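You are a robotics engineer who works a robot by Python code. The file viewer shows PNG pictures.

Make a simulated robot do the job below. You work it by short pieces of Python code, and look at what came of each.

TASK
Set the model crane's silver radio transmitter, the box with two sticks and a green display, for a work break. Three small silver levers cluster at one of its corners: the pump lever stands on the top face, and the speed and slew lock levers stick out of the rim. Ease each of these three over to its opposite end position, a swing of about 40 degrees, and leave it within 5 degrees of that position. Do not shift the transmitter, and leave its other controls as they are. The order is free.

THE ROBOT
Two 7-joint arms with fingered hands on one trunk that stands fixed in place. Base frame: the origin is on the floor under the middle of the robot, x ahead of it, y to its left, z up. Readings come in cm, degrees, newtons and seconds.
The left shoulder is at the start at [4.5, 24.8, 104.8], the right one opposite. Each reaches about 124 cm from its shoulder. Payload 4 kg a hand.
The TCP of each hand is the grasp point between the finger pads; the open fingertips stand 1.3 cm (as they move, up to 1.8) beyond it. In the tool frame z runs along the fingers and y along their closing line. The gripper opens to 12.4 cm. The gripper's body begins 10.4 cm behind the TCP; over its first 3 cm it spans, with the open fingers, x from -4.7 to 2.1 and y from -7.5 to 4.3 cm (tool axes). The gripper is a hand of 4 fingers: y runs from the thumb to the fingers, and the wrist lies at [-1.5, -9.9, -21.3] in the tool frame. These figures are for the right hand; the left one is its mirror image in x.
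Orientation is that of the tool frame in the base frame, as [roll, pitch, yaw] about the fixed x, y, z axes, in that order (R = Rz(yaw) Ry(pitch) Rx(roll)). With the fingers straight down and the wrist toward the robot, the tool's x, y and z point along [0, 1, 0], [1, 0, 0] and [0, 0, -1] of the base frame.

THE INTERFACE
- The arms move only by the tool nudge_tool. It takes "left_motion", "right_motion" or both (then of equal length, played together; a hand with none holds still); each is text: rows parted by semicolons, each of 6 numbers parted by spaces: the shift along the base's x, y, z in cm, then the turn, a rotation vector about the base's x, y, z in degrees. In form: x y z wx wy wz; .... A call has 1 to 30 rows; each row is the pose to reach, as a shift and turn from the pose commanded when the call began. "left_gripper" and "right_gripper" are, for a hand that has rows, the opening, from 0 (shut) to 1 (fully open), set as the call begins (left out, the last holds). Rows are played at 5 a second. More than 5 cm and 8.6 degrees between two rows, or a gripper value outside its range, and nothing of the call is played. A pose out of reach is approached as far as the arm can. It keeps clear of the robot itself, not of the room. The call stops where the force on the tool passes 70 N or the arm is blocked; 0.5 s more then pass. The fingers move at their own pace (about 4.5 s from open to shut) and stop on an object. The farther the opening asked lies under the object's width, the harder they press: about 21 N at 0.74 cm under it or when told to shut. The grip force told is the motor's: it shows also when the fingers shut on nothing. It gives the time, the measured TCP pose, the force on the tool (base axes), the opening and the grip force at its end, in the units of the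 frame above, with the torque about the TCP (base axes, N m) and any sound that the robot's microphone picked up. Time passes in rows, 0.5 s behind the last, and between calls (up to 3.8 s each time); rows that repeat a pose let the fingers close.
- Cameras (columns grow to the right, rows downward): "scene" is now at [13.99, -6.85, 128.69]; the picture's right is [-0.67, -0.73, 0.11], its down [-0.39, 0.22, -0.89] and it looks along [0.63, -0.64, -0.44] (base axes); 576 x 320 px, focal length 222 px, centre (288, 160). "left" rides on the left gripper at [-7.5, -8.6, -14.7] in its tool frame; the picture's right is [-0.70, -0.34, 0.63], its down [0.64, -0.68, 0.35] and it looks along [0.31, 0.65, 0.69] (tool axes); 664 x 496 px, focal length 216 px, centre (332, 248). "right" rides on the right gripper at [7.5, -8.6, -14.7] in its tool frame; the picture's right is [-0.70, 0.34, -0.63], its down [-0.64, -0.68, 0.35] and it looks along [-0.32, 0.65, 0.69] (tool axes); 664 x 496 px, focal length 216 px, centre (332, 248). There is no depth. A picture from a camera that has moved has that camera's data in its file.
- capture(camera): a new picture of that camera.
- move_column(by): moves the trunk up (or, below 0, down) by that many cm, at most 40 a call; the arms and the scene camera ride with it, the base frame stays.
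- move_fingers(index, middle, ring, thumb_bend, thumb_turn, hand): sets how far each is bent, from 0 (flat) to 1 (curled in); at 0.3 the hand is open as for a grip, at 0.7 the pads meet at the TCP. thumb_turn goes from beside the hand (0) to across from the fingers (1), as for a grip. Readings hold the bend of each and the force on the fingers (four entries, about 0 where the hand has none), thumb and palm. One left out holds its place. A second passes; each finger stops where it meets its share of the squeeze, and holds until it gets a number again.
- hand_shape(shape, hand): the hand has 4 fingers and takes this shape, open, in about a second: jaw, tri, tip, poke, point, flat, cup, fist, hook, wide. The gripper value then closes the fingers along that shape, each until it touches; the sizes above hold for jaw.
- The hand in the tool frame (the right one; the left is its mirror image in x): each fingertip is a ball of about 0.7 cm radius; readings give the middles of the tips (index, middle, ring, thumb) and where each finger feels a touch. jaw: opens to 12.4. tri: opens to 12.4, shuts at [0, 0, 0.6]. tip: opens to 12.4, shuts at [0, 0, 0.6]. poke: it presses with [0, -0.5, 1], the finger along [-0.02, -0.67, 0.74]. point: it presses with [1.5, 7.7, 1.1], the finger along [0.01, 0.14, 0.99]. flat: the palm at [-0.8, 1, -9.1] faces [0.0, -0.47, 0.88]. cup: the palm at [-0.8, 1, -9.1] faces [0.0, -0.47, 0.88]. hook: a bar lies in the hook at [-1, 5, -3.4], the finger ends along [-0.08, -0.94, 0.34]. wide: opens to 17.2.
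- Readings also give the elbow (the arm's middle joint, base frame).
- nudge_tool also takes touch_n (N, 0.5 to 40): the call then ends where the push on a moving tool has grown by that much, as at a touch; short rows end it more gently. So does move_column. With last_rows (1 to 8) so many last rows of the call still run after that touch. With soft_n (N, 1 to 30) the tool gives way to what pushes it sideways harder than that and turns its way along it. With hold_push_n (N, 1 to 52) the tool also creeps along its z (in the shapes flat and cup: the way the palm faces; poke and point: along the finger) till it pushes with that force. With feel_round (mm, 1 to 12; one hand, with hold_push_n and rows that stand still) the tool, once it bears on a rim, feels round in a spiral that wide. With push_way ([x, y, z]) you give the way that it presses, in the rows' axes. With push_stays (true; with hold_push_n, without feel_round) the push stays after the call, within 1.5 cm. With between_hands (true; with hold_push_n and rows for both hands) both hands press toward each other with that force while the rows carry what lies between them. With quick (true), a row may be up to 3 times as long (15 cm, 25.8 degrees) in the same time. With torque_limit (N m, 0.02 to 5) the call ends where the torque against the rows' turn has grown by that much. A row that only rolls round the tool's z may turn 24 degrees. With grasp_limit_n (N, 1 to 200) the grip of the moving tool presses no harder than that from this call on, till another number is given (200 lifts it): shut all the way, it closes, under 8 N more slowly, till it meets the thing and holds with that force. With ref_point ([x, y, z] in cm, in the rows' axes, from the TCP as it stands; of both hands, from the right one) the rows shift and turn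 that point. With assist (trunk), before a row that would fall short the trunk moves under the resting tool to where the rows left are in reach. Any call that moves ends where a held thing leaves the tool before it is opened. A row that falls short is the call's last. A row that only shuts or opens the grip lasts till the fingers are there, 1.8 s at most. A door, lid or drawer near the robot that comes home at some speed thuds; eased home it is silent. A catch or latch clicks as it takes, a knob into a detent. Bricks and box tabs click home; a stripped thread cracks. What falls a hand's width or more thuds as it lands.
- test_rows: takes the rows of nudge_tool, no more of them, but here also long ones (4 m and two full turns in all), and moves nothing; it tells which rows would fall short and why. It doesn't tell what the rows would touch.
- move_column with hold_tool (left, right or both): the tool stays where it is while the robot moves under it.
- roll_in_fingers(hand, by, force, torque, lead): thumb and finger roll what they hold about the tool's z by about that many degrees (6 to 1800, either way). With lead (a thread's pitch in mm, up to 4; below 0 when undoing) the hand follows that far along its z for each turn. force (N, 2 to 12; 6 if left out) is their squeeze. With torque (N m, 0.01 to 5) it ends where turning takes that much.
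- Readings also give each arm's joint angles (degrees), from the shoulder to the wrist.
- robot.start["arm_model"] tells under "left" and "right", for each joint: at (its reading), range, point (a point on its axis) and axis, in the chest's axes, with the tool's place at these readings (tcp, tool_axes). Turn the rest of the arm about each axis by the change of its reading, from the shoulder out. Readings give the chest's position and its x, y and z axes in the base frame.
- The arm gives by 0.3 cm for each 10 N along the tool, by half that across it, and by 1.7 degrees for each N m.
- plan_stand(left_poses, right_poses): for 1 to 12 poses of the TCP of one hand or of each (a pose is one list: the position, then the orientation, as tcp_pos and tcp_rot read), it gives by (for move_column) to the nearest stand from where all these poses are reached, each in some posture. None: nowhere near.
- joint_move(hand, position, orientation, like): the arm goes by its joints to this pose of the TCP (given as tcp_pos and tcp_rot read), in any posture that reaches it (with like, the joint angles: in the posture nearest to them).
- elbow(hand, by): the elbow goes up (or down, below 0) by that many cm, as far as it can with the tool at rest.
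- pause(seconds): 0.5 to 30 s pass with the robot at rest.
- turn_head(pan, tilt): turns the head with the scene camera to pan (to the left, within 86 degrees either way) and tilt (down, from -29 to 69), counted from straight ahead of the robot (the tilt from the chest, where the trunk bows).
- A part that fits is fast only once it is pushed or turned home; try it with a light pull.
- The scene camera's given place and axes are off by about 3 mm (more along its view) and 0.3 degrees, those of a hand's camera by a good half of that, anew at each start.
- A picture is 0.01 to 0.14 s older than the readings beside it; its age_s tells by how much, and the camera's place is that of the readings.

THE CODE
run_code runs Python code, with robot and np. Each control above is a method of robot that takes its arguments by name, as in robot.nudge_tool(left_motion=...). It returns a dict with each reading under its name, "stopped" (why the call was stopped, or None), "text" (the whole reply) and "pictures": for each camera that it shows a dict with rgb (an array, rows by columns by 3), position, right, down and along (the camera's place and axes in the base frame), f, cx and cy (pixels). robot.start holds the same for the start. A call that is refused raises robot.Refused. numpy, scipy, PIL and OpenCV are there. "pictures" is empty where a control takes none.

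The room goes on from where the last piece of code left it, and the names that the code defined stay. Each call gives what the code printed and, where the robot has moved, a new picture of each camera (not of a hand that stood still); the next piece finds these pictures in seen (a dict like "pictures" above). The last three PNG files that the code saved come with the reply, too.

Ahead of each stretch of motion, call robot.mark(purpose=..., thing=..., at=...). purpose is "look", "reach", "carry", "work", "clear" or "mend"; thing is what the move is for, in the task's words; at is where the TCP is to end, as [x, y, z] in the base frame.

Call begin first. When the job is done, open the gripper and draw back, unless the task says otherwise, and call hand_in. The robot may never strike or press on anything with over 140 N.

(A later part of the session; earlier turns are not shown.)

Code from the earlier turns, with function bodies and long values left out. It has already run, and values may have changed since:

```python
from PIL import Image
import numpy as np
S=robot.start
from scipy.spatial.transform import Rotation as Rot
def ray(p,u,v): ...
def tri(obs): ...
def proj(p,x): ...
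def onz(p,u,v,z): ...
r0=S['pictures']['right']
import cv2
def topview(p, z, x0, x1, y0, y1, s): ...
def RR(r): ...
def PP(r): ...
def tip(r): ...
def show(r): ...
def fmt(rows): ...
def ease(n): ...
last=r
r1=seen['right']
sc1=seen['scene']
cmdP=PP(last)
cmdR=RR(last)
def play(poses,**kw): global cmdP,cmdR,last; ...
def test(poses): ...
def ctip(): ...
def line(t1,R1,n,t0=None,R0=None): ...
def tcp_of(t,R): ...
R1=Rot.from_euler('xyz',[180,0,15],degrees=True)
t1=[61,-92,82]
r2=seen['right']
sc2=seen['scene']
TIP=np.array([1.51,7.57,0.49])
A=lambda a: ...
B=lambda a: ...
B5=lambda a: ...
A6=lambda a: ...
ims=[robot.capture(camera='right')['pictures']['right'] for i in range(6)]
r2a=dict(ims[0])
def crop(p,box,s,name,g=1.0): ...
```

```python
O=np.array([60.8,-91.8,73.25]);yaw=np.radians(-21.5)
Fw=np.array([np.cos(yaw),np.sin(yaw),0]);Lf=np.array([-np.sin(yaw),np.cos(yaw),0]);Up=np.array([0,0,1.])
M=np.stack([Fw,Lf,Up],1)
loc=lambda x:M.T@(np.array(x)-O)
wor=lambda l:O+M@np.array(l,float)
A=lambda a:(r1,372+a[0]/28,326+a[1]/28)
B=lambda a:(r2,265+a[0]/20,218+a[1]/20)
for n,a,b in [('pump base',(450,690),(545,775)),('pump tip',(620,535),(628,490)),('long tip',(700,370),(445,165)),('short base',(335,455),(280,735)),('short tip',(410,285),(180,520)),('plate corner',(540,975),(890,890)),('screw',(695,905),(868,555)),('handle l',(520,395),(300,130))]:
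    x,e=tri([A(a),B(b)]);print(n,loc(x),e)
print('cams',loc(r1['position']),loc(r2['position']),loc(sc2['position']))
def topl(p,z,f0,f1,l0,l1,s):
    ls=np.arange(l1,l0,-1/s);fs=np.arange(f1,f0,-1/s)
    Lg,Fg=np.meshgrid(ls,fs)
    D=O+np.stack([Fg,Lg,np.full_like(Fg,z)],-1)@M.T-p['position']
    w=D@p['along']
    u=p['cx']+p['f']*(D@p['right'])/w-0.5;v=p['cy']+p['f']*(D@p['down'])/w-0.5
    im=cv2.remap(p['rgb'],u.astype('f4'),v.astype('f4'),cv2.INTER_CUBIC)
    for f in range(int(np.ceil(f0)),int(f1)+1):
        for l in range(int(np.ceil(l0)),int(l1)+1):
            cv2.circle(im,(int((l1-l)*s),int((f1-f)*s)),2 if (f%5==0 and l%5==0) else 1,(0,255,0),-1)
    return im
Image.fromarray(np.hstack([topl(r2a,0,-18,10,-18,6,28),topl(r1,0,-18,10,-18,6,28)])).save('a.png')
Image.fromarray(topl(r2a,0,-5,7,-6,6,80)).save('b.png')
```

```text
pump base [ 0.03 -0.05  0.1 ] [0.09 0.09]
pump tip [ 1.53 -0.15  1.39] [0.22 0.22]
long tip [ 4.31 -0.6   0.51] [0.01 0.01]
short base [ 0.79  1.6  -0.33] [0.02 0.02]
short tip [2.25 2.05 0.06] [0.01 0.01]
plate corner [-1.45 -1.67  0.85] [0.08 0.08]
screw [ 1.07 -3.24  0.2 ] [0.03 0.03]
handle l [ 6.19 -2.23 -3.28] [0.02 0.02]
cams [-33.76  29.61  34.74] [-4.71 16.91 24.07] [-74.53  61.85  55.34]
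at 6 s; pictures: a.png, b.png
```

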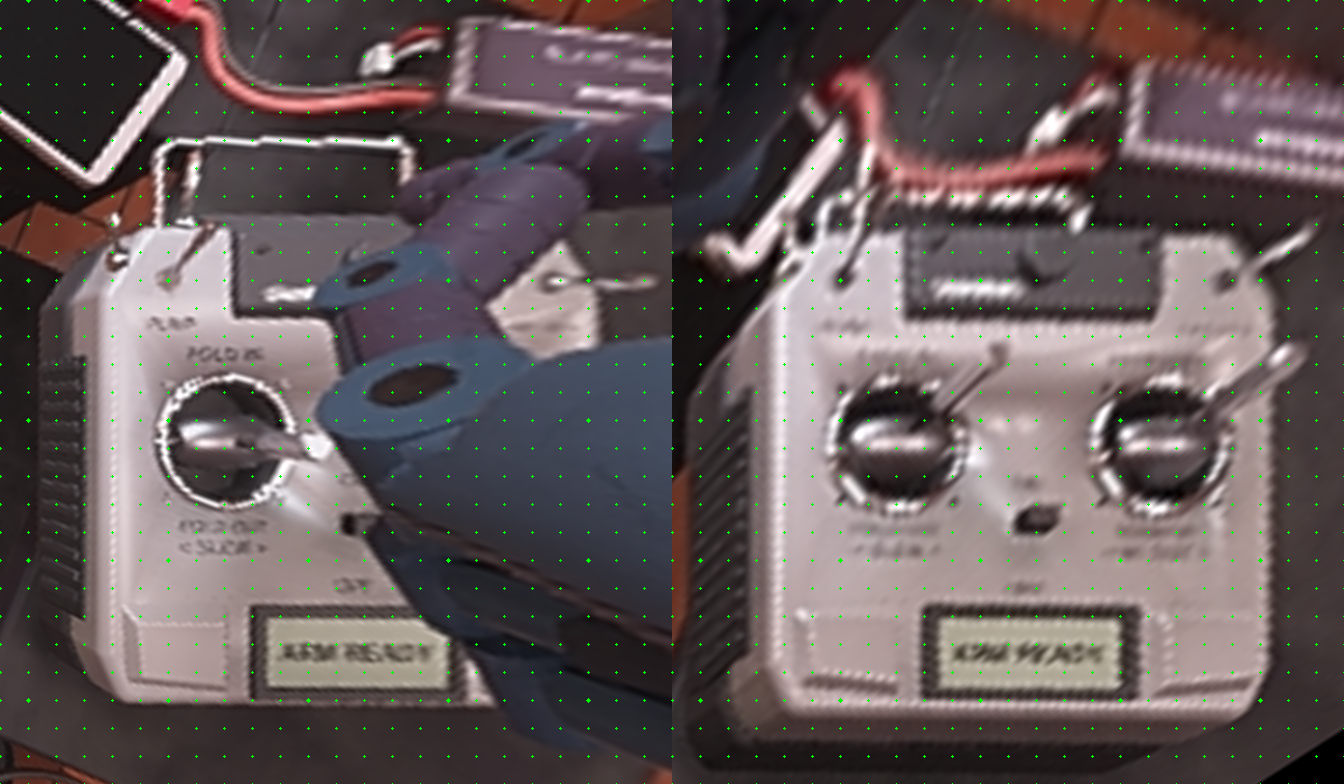

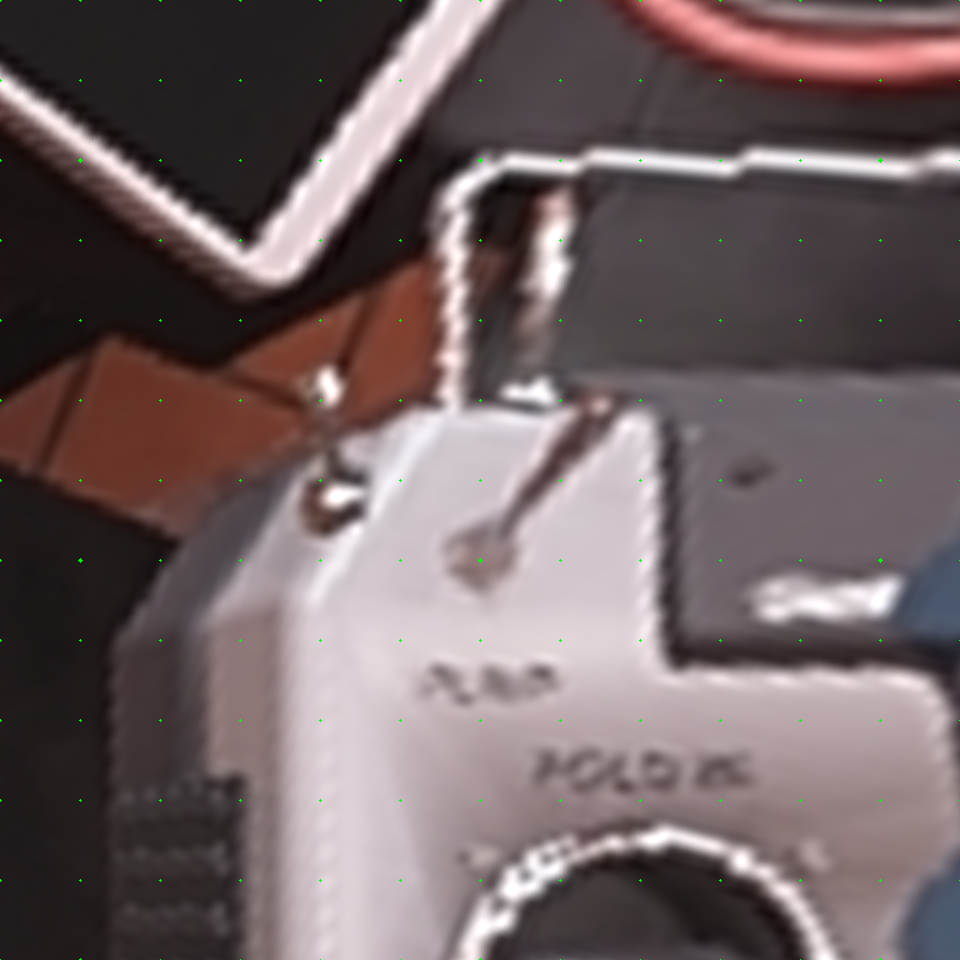

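```python
Rm=RR(last);camT=Rm.inv().apply(r2['position']-PP(last));axT={k:Rm.inv().apply(r2[k]) for k in('right','down','along')}
def camat(t,R):
    p=dict(r2);p['position']=np.array(t)-R.apply(TIP)+R.apply(camT)
    for k in axT:p[k]=R.apply(axT[k])
    return p
def ori(yaw,tilt): return Rot.from_euler('xyz',[180,0,yaw],degrees=True)*Rot.from_euler('x',tilt,degrees=True)
print(ori(-20,25).apply([0,0.68,0.73]))
pts={'pb':(0,0,0),'pt':(1.4,0,1.8),'lb':(2,-0.8,-0.5),'lt':(4.4,-0.8,0.3),'sb':(0.8,1.6,-0.4),'st':(2.25,2,0)}
ims=[]
for t,R in [((3,-1.5,3.8),ori(-20,25)),((3,0,3.8),ori(-20,20)),((3,-2.5,3.6),ori(-20,30))]:
    c=camat(wor(t),R);im=r2a['rgb'].copy();print(loc(c['position']))
    for k,v in pts.items():
        u=proj(c,wor(v));cv2.circle(im,(int(u[0]),int(u[1])),1,(0,255,0),-1)
    ims.append(cv2.resize(im[180:310,270:380],None,fx=4,fy=4))
    test(line(wor(t),R,10))
Image.fromarray(np.hstack(ims)).save('a.png')
```

```text
[-0.11 -0.29 -0.95]
[ 8.77  6.75 24.55]
every row is in reach
right fingertips at the last pose, as now bent (base frame): [[63.1, -94.3, 77.2], [62.4, -89.0, 87.7], [61.0, -88.6, 88.4], [63.9, -93.4, 81.6]]
[ 8.72 10.03 23.76]
every row is in reach
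right fingertips at the last pose, as now bent (base frame): [[63.6, -92.9, 77.2], [63.3, -86.8, 87.3], [61.9, -86.3, 87.9], [64.6, -91.7, 81.5]]
[ 8.81  3.91 24.97]
every row is in reach
right fingertips at the last pose, as now bent (base frame): [[62.7, -95.2, 77.0], [61.8, -90.8, 87.9], [60.3, -90.4, 88.5], [63.4, -94.7, 81.5]]
at 6 s; pictures: scene, a.png
```

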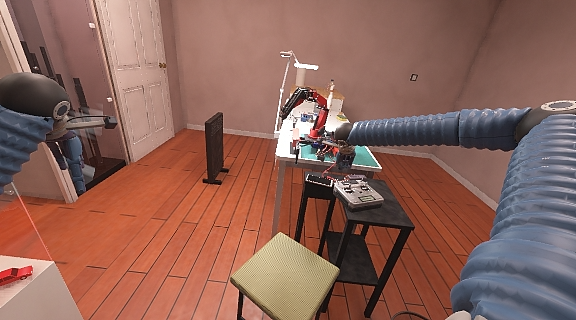

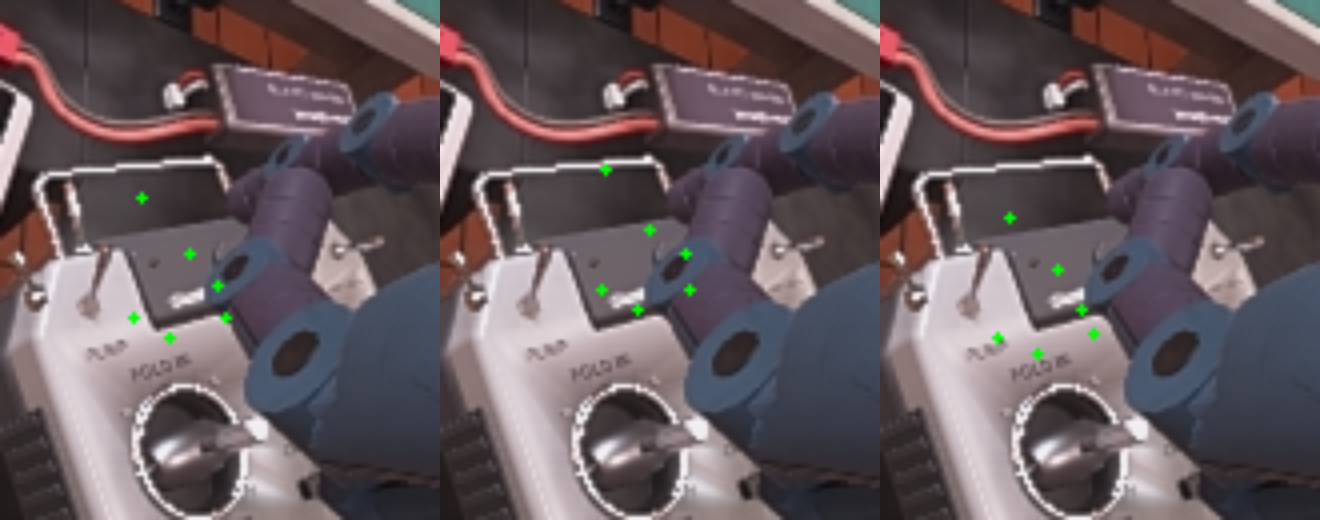

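```python
t,R=wor((4,-2.3,3.4)),ori(-21.5,24)
robot.mark(purpose='reach',thing='the three levers of the transmitter',at=tcp_of(t,R))
r=play(line(t,R,12))
def grab(n=5):
    ims=[robot.capture(camera='right')['pictures']['right'] for i in range(n)]
    p=dict(ims[-1]);p['rgb']=np.mean([i['rgb'] for i in ims],0).round().astype('u1');return p
```

```text
t 9.1 stop None tcp [64.82, -88.61, 80.35] [-156.0, 0.4, -21.4] tip [ 63.75 -95.41  76.81] F [1.0, -0.3, 0.2] ff [0.0, 0.1, 0.0, 0.0, 0.0, 0.0]
  joints [-27.8, 110.0, 14.8, 71.3, 100.2, -75.4, 101.9] elbow [18.48, -73.54, 117.81] tips [[1.51, 7.57, 0.49], [-0.86, -1.14, -6.97], [-2.39, -1.36, -7.6], [2.04, 4.73, -3.14]]
at 9 s; pictures: scene, right
```

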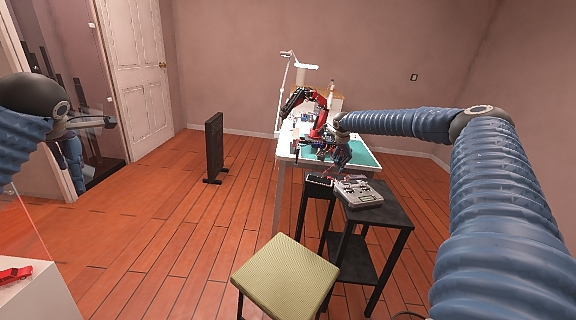

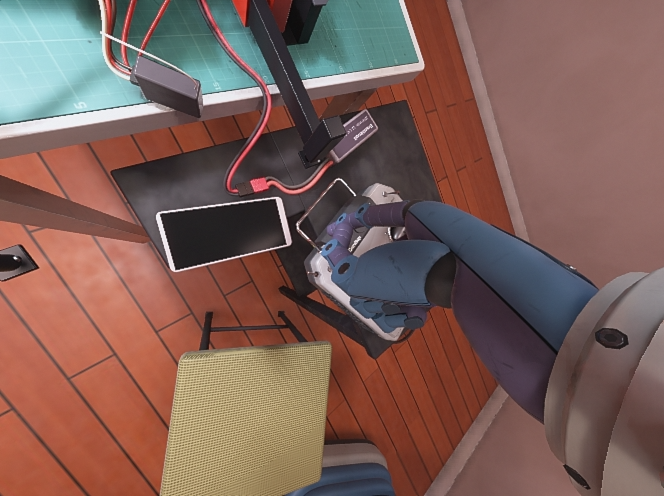

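```python
r3=grab()
print(loc(r3['position']))
crop(r3,(275,220,340,285),16,'a.png',0.8)
crop(r3,(240,170,410,390),5,'b.png',0.8)
Image.fromarray(topl(r3,0,-5,7,-6,6,80)).save('c.png')
```

```text
[10.08  6.45 24.04]
at 9 s; pictures: a.png, b.png, c.png
```

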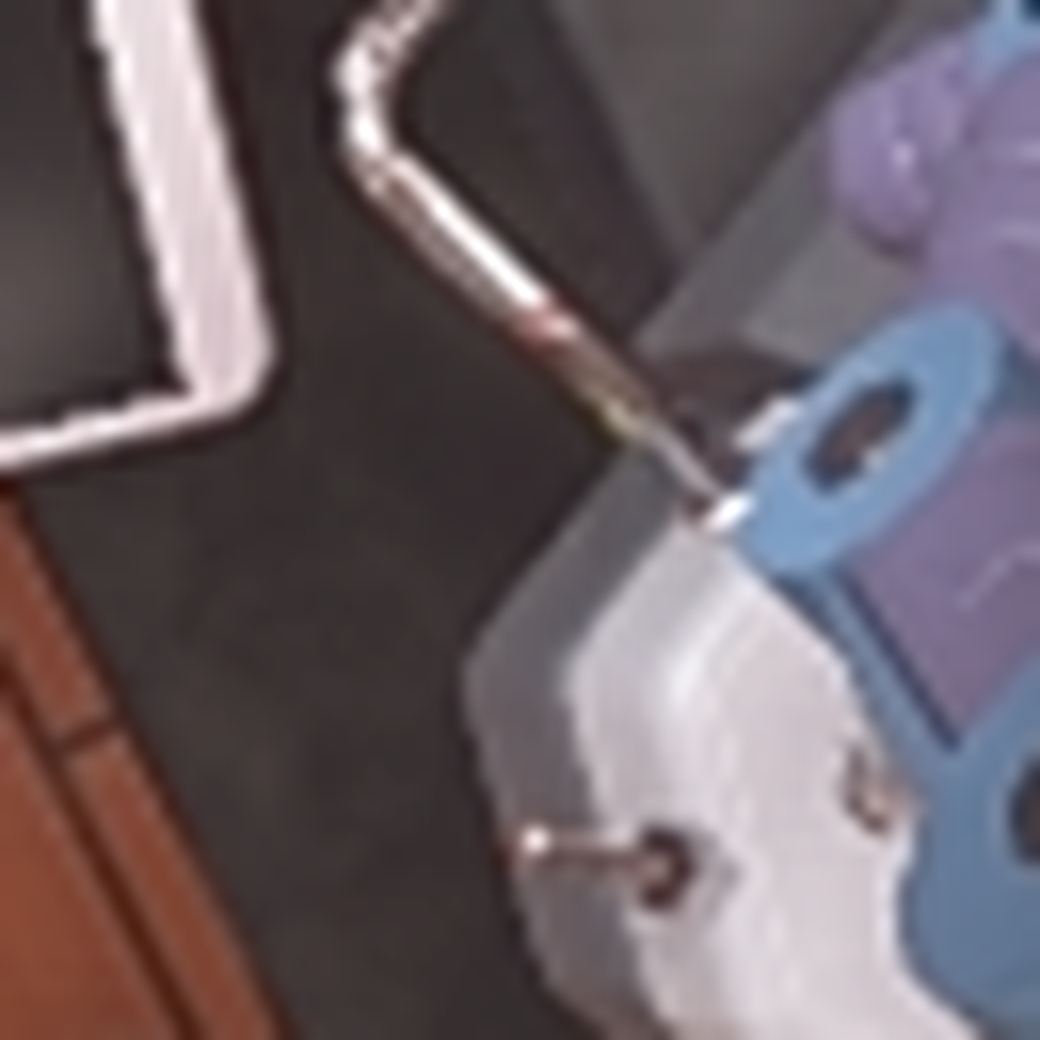

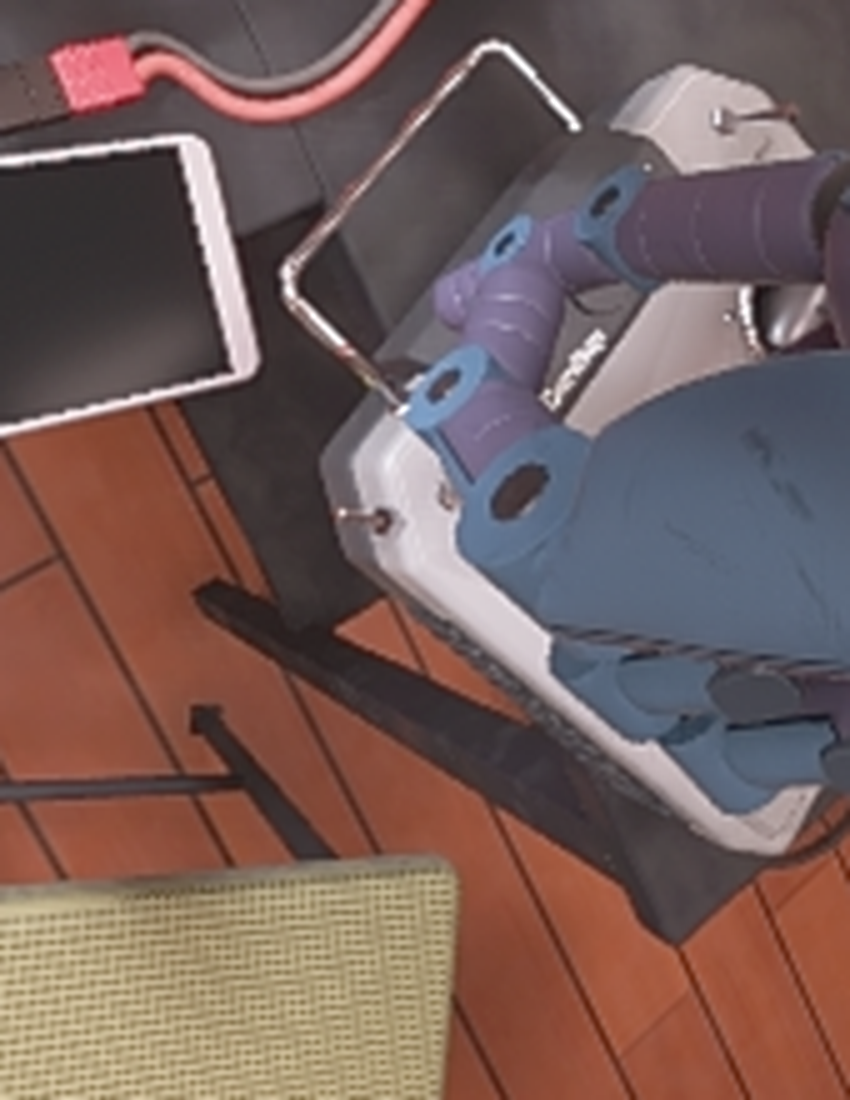

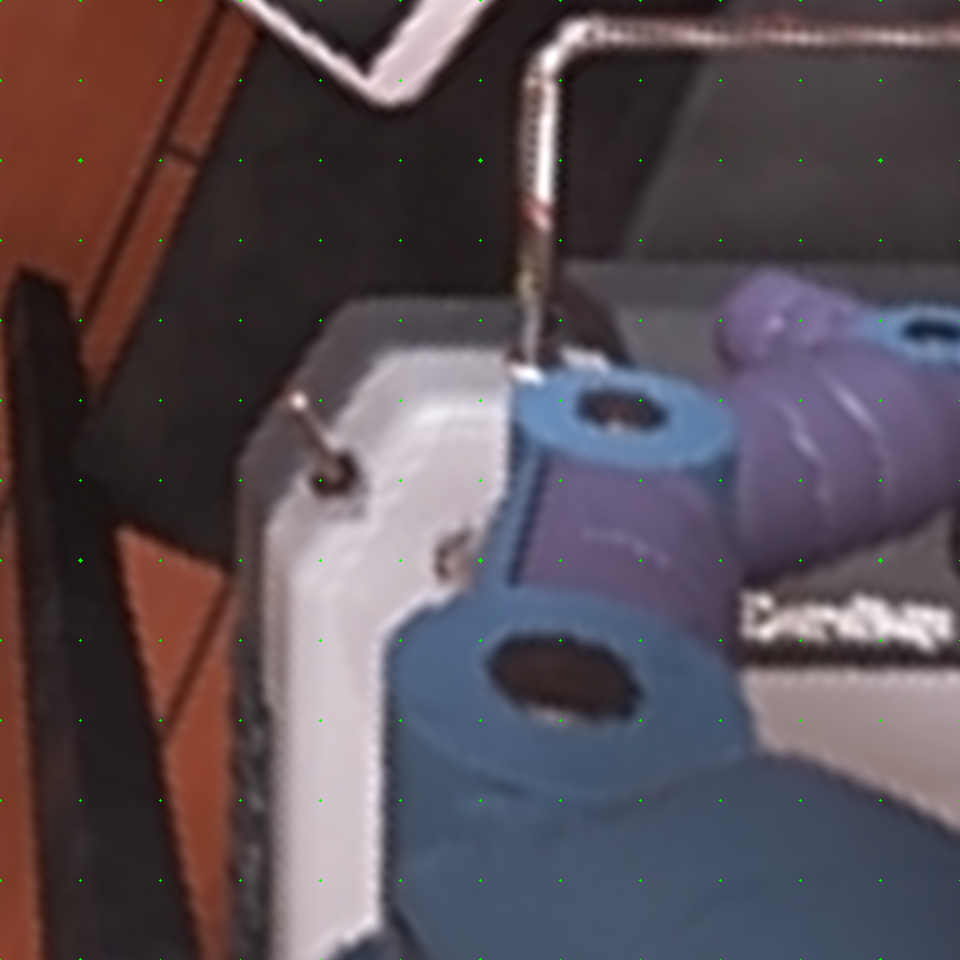

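```python
C=lambda a:(r3,275+a[0]/16,220+a[1]/16)
C5=lambda a:(r3,240+a[0]/5,170+a[1]/5)
for n,o in [('pump base',[B((545,775)),C((885,785))]),('long tip',[B((445,170)),C((545,328))]),('long tip3',[A((700,370)),B((445,170)),C((545,328))]),('long base',[B((520,490)),C((720,505))]),('short base',[B((280,735)),C((662,868))]),('short tip',[B((182,522)),C((533,845))]),('short tip3',[A((410,285)),B((182,522)),C((533,845))]),
  ('handle l',[B((305,135)),C((352,75))]),('handle r',[B5((472,252)),C5((492,45))]),('r lever base',[B5((622,362)),C5((722,118))]),('r lever tip',[B5((678,351)),C5((795,110))]),('outrigger top',[(r2,337,160),(r3,335,128)]),('outrigger foot',[(r2,315,181),(r3,310,158)]),('phone corner',[B5((183,328)),C5((255,375))])]:
    x,e=tri(o);print(n,loc(x),e)
print('tip proj',proj(r3,tip(last)),loc(tip(last)))
crop(r3,(300,255,335,290),28,'a.png',0.8)
crop(r2a,(266,236,301,271),28,'b.png',0.8)
```

```text
pump base [0.04 0.21 0.23] [0.06 0.06]
long tip [ 4.38 -0.65  0.32] [0.07 0.07]
long tip3 [ 4.38 -0.63  0.41] [0.05 0.07 0.08]
long base [ 2.23 -0.79 -0.4 ] [0.11 0.11]
short base [ 0.85  1.67 -0.4 ] [0.09 0.09]
short tip [2.13 2.36 0.51] [0.05 0.05]
short tip3 [2.08 2.27 0.31] [0.08 0.1  0.09]
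handle l [ 6.14 -2.17 -3.24] [0.03 0.03]
handle r [  5.9  -11.24  -2.67] [0.09 0.09]
r lever base [  0.01 -13.39   0.18] [0.1 0.1]
r lever tip [ -0.55 -13.37   2.62] [0.1 0.1]
outrigger top [10.66 -7.46  7.7 ] [0.08 0.08]
outrigger foot [10.48 -6.87  2.67] [0.09 0.09]
phone corner [ 4.92  0.26 -4.  ] [0.01 0.01]
tip proj [331.63 228.74] [ 4.07 -2.27  3.56]
at 9 s; pictures: a.png, b.png
```

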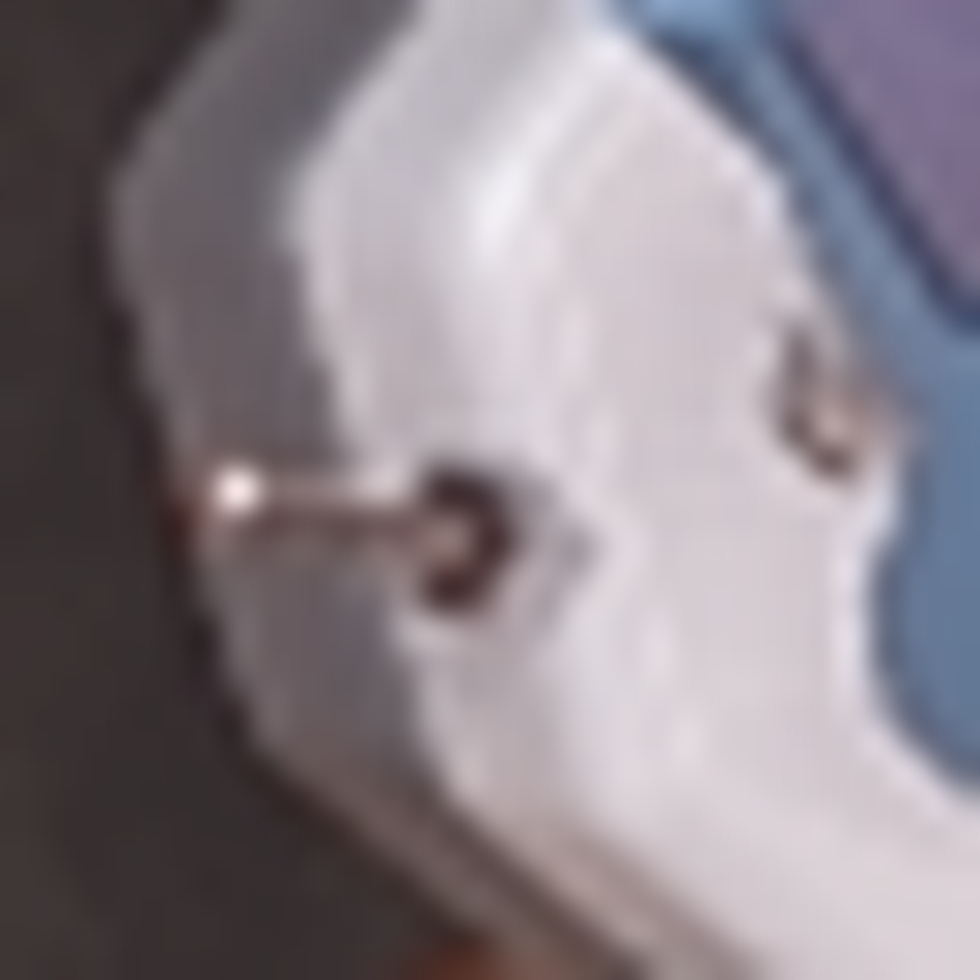

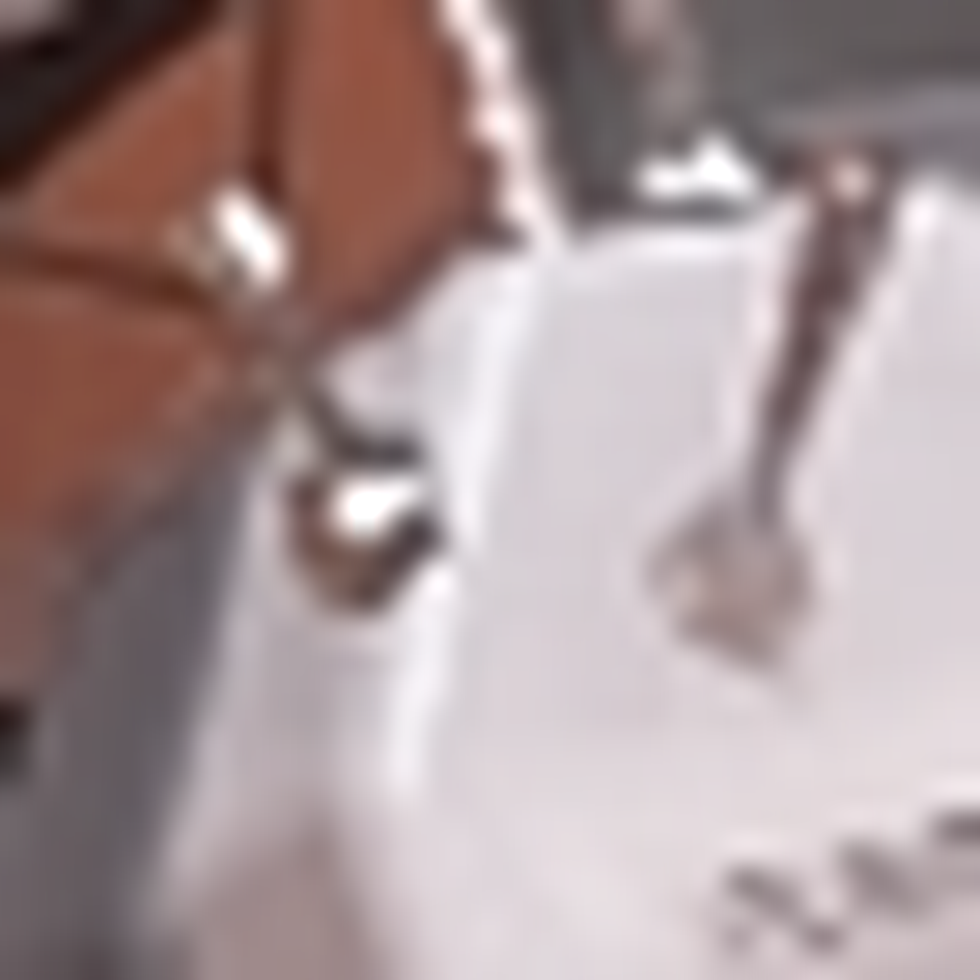

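```python
robot.mark(purpose='look',thing='pump lever',at=cmdP.round(1).tolist())
r=robot.move_fingers(thumb_bend=0.62,hand='right');last=r;show(r);print(r['text'])
r4=grab()
crop(r4,(285,215,355,285),15,'a.png',0.8)
Image.fromarray(topl(r4,0,-5,7,-6,6,80)).save('c.png')
```

```text
t 10.4 stop None tcp [64.82, -88.62, 80.35] [-156.1, 0.3, -21.5] tip [ 63.74 -95.42  76.83] F [0.1, 0.5, -0.8] ff [0.0, 0.1, 0.0, 0.0, 0.0, 0.0]
  joints [-27.8, 110.0, 14.8, 71.3, 100.2, -75.4, 101.9] elbow [18.48, -73.54, 117.81] tips [[1.51, 7.57, 0.49], [-0.86, -1.14, -6.97], [-2.39, -1.36, -7.6], [2.14, 1.11, 0.51]]
time: 10.4
left_tcp_pos: [81.8, -3.45, 94.65]
left_tcp_rot: [-179.9, -0.1, 90.2]
left_force: [0.8, 0.8, 0.2]
left_mean force: [-0.03, 0.0, -0.07]
left_wrist_torque: [-0.02, 0.0, 0.0]
left_gripper_width: 12.34
left_grasp_force: 0.0
left_shape: jaw
left_bend: [0.3, 0.3, 0.3, 0.3, 0.98]
left_finger forces: [0.1, 0.0, 0.0, 0.0, 0.1, 0.1]
left_fingertips: [[-0.75, 6.79, 0.54], [0.93, 6.93, 0.41], [2.54, 7.03, -0.04], [-0.03, -6.92, 0.17]]
left_joint angles: [73.9, 7.6, -39.9, 95.6, 24.1, -110.9, 43.9]
left_elbow: [52.61, 29.42, 84.46]
right_tcp_pos: [64.82, -88.62, 80.35]
right_tcp_rot: [-156.1, 0.3, -21.5]
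right_force: [0.1, 0.5, -0.8]
right_mean force: [0.06, -0.16, -0.09]
right_wrist_torque: [-0.02, -0.01, -0.02]
right_gripper_width: 5.12
right_grasp_force: 0.0
right_shape: fingers
right_bend: [0.25, 1.0, 1.0, 0.9, 0.89]
right_finger forces: [0.0, 0.1, 0.0, 0.0, 0.0, 0.0]
right_fingertips: [[1.51, 7.57, 0.49], [-0.86, -1.14, -6.97], [-2.39, -1.36, -7.6], [2.14, 1.11, 0.51]]
right_joint angles: [-27.8, 110.0, 14.8, 71.3, 100.2, -75.4, 101.9]
right_elbow: [18.48, -73.54, 117.81]
trunk travel left (down, up): [-21.3, 26.5]
chest position: [1.17, -0.52, 105.24]
chest axes: [[0.9847, 0.0008, -0.1742], [0.0, 1.0, 0.0048], [0.1742, -0.0047, 0.9847]]
head pan, tilt: [-43.1, 18.7]
at 10 s; pictures: scene, right, a.png, c.png
```

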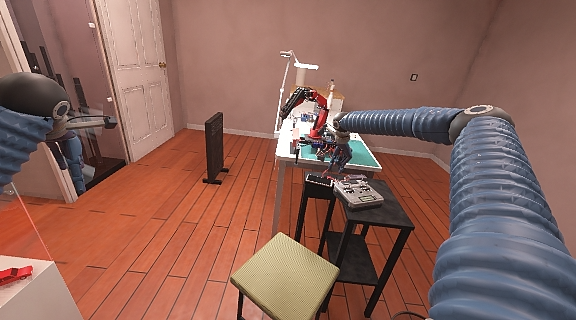

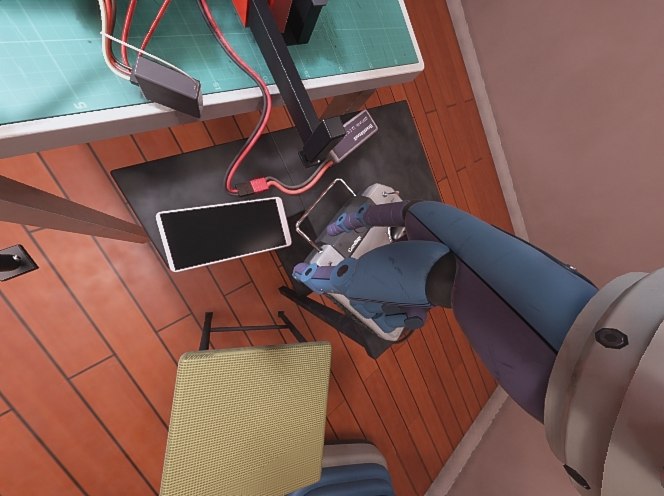

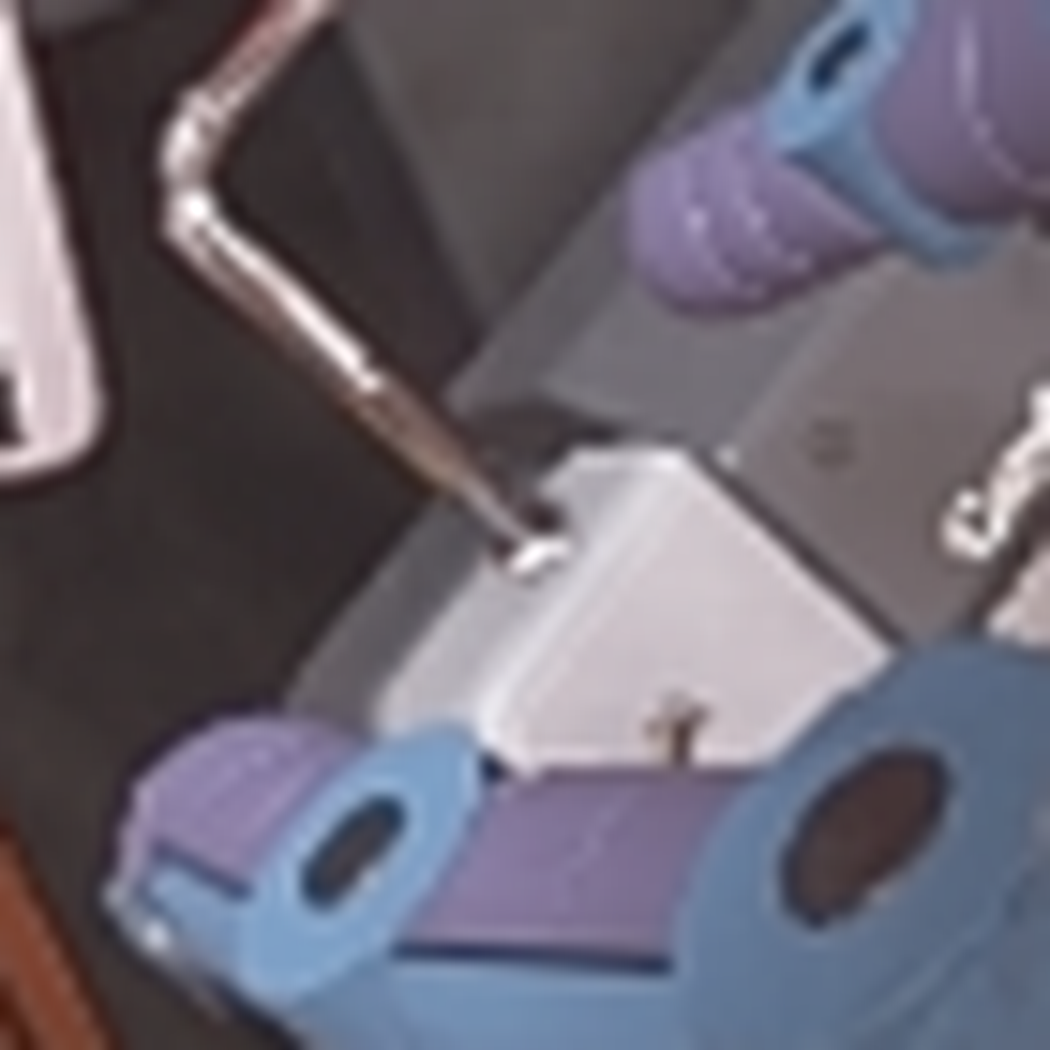

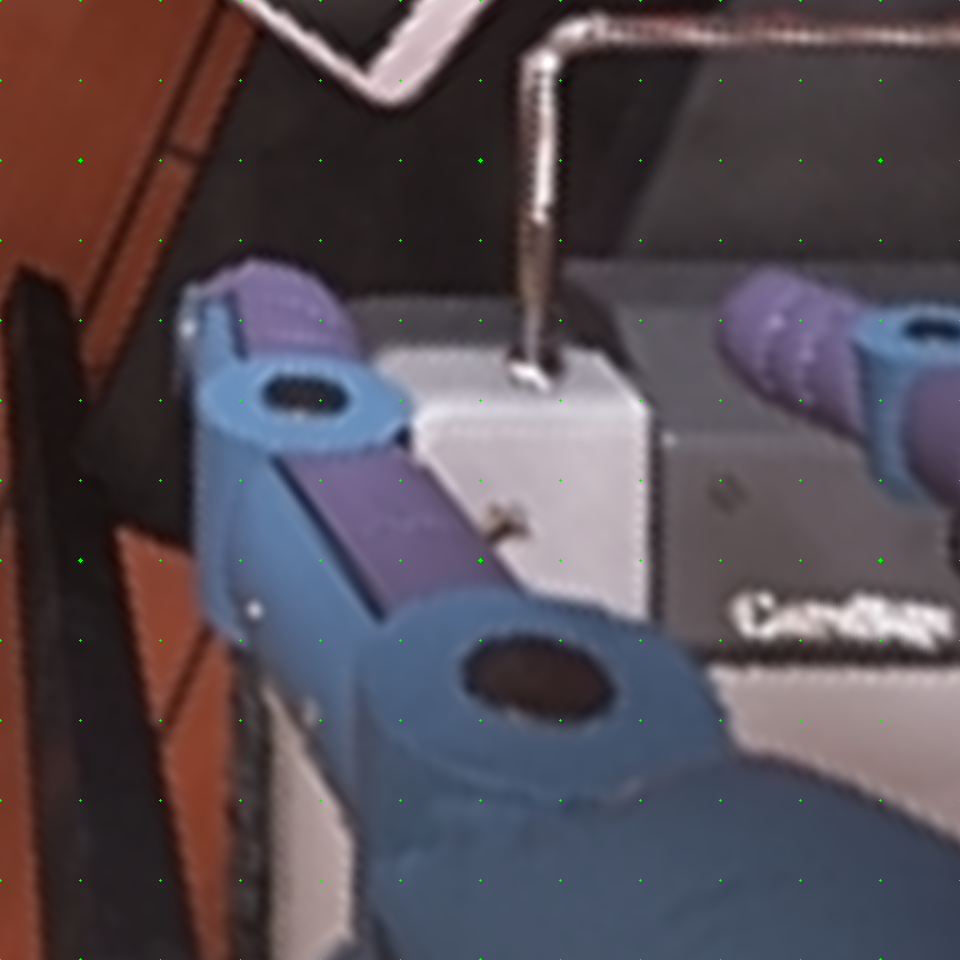

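```python
c=robot.capture(camera='right');print(c.keys());print(c['text'][:1500])
r5=grab()
crop(r5,(285,215,355,285),15,'a.png',0.8)
Image.fromarray(topl(r5,0,-5,7,-6,6,80)).save('c.png')
crop(r5,(240,170,410,390),5,'b.png',0.8)
D=lambda a:(r4,285+a[0]/15,215+a[1]/15)
for n,o in [('pump tip',[B((628,492)),D((678,715))]),('long base',[B((520,500)),D((525,538))]),('screw',[B((868,555)),D((830,445))]),('corner',[B((700,490)),D((685,460))])]:
    x,e=tri(o);print(n,loc(x),e)
```

```text
dict_keys(['stopped', 'text', 'taken', 'pictures'])
taken
pump tip [1.34 0.17 2.13] [0.03 0.03]
long base [ 2.22 -0.93 -0.63] [0.11 0.11]
screw [ 1.01 -2.9   0.5 ] [0.04 0.04]
corner [ 1.82 -2.06  0.05] [0. 0.]
at 10 s; pictures: a.png, c.png, b.png
```

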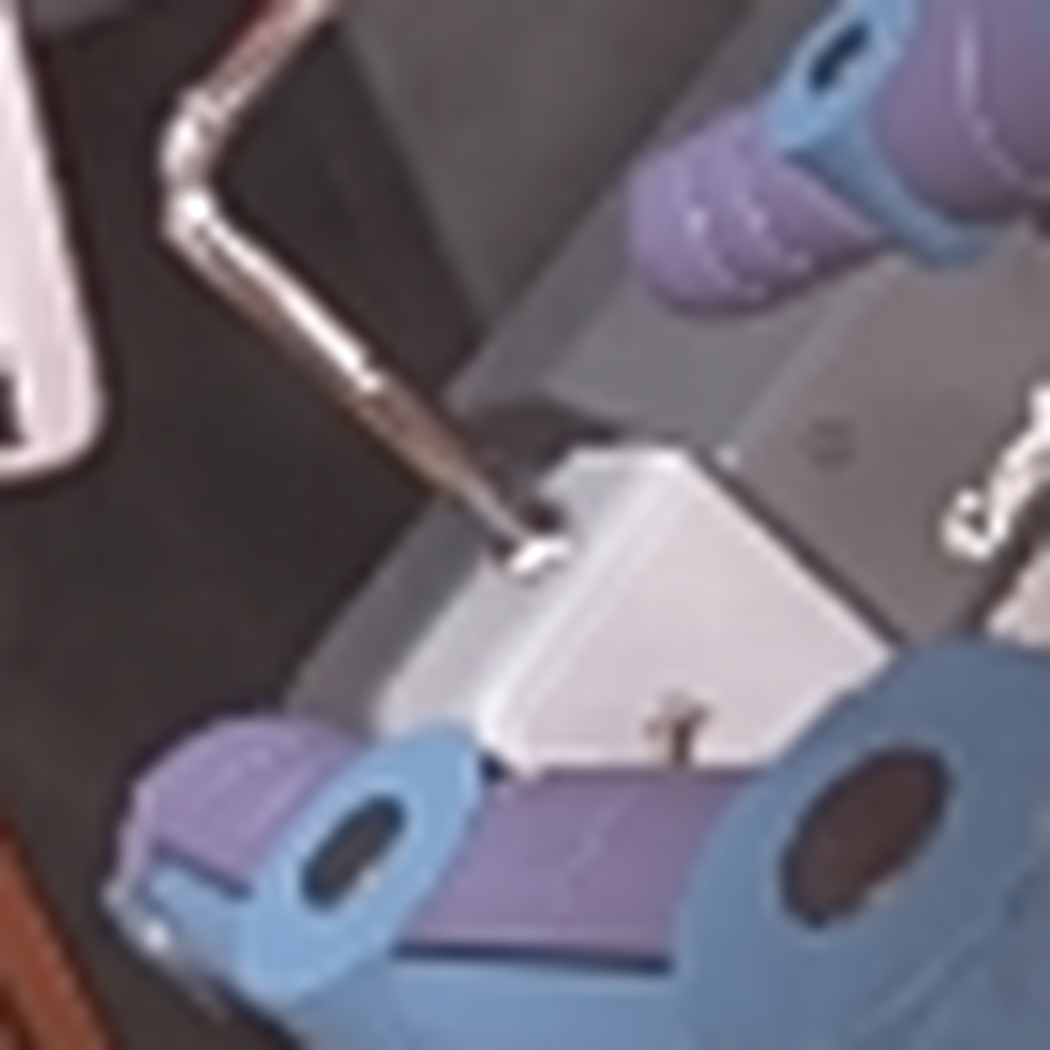

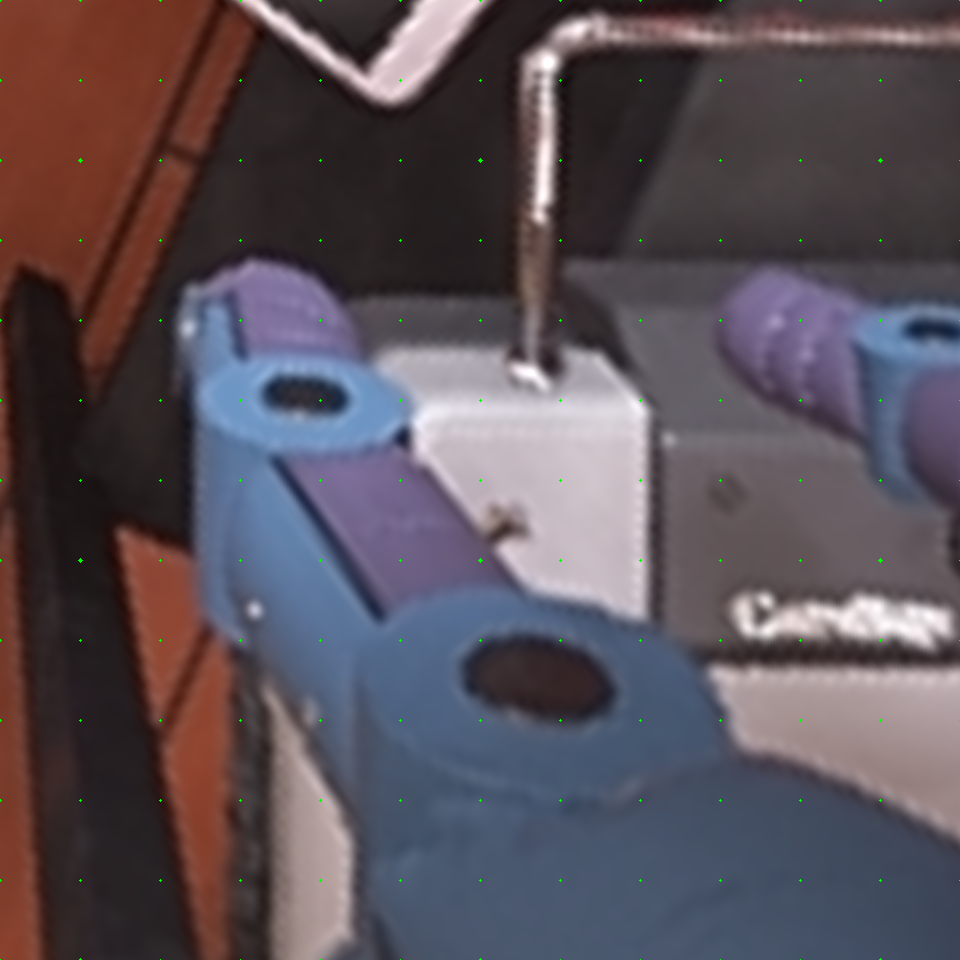

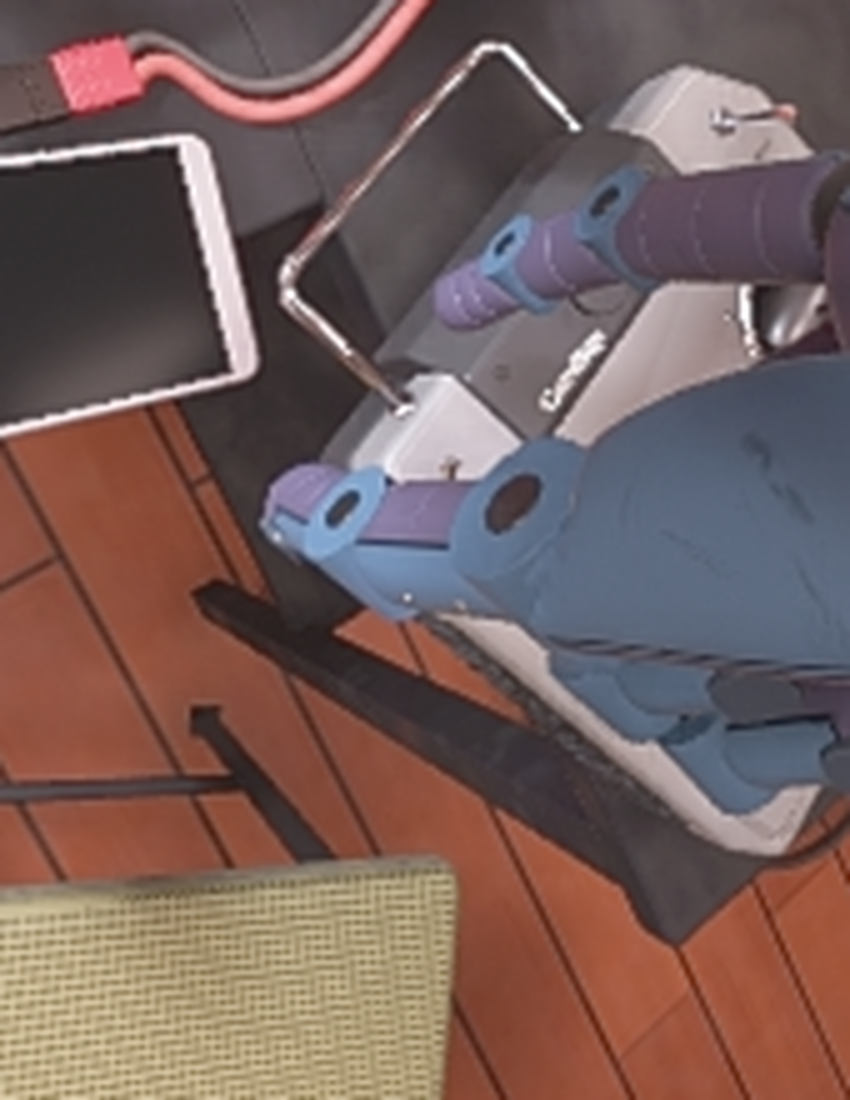

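```python
from scipy.optimize import least_squares
def overlay(p,pts,box,s,name,g=0.8):
    a=(255*(p['rgb']/255.)**g).astype('u1')
    im=np.array(Image.fromarray(a).crop(box).resize(((box[2]-box[0])*s,(box[3]-box[1])*s),Image.LANCZOS))
    for x,rad in pts:
        u=(proj(p,x)-box[:2])*s;rr=rad*p['f']/((np.array(x)-p['position'])@p['along'])*s
        cv2.circle(im,(int(u[0]),int(u[1])),max(2,int(rr)),(0,255,0),1)
    if name: Image.fromarray(im).save(name)
    return im
overlay(r0,[(PP(S)+RR(S).apply(t),0.7) for t in S['right_fingertips']],(255,215,395,415),6,'a.png')
overlay(r5,[(PP(last)+RR(last).apply(t),0.7) for t in last['right_fingertips']],(285,215,355,295),13,'b.png')
sift=cv2.SIFT_create(contrastThreshold=0.02)
def feats(p):
    g=cv2.cvtColor(p['rgb'],cv2.COLOR_RGB2GRAY);g=cv2.resize(g,None,fx=2,fy=2,interpolation=cv2.INTER_CUBIC)
    k,d=sift.detectAndCompute(g,None);return (np.array([q.pt for q in k])+0.25)/2,d
def matches(p,q,tol=3):
    a,da=feats(p);b,db=feats(q);out=[]
    for m,n in cv2.BFMatcher().knnMatch(da,db,k=2):
        if m.distance<0.8*n.distance:
            u,v=a[m.queryIdx],b[m.trainIdx]
            if np.linalg.norm(u-v)<2: continue
            x,e=tri([(p,*u),(q,*v)])
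            if (x-p['position'])@p['along']>8 and np.linalg.norm(proj(p,x)-u)<tol and np.linalg.norm(proj(q,x)-v)<tol: out.append((u,v))
    return out
m12=matches(r1,r2a);m23=matches(r2a,r3);m13=matches(r1,r3);print(len(m12),len(m23),len(m13))
```

```text
29 20 7
at 10 s; pictures: a.png, b.png
```

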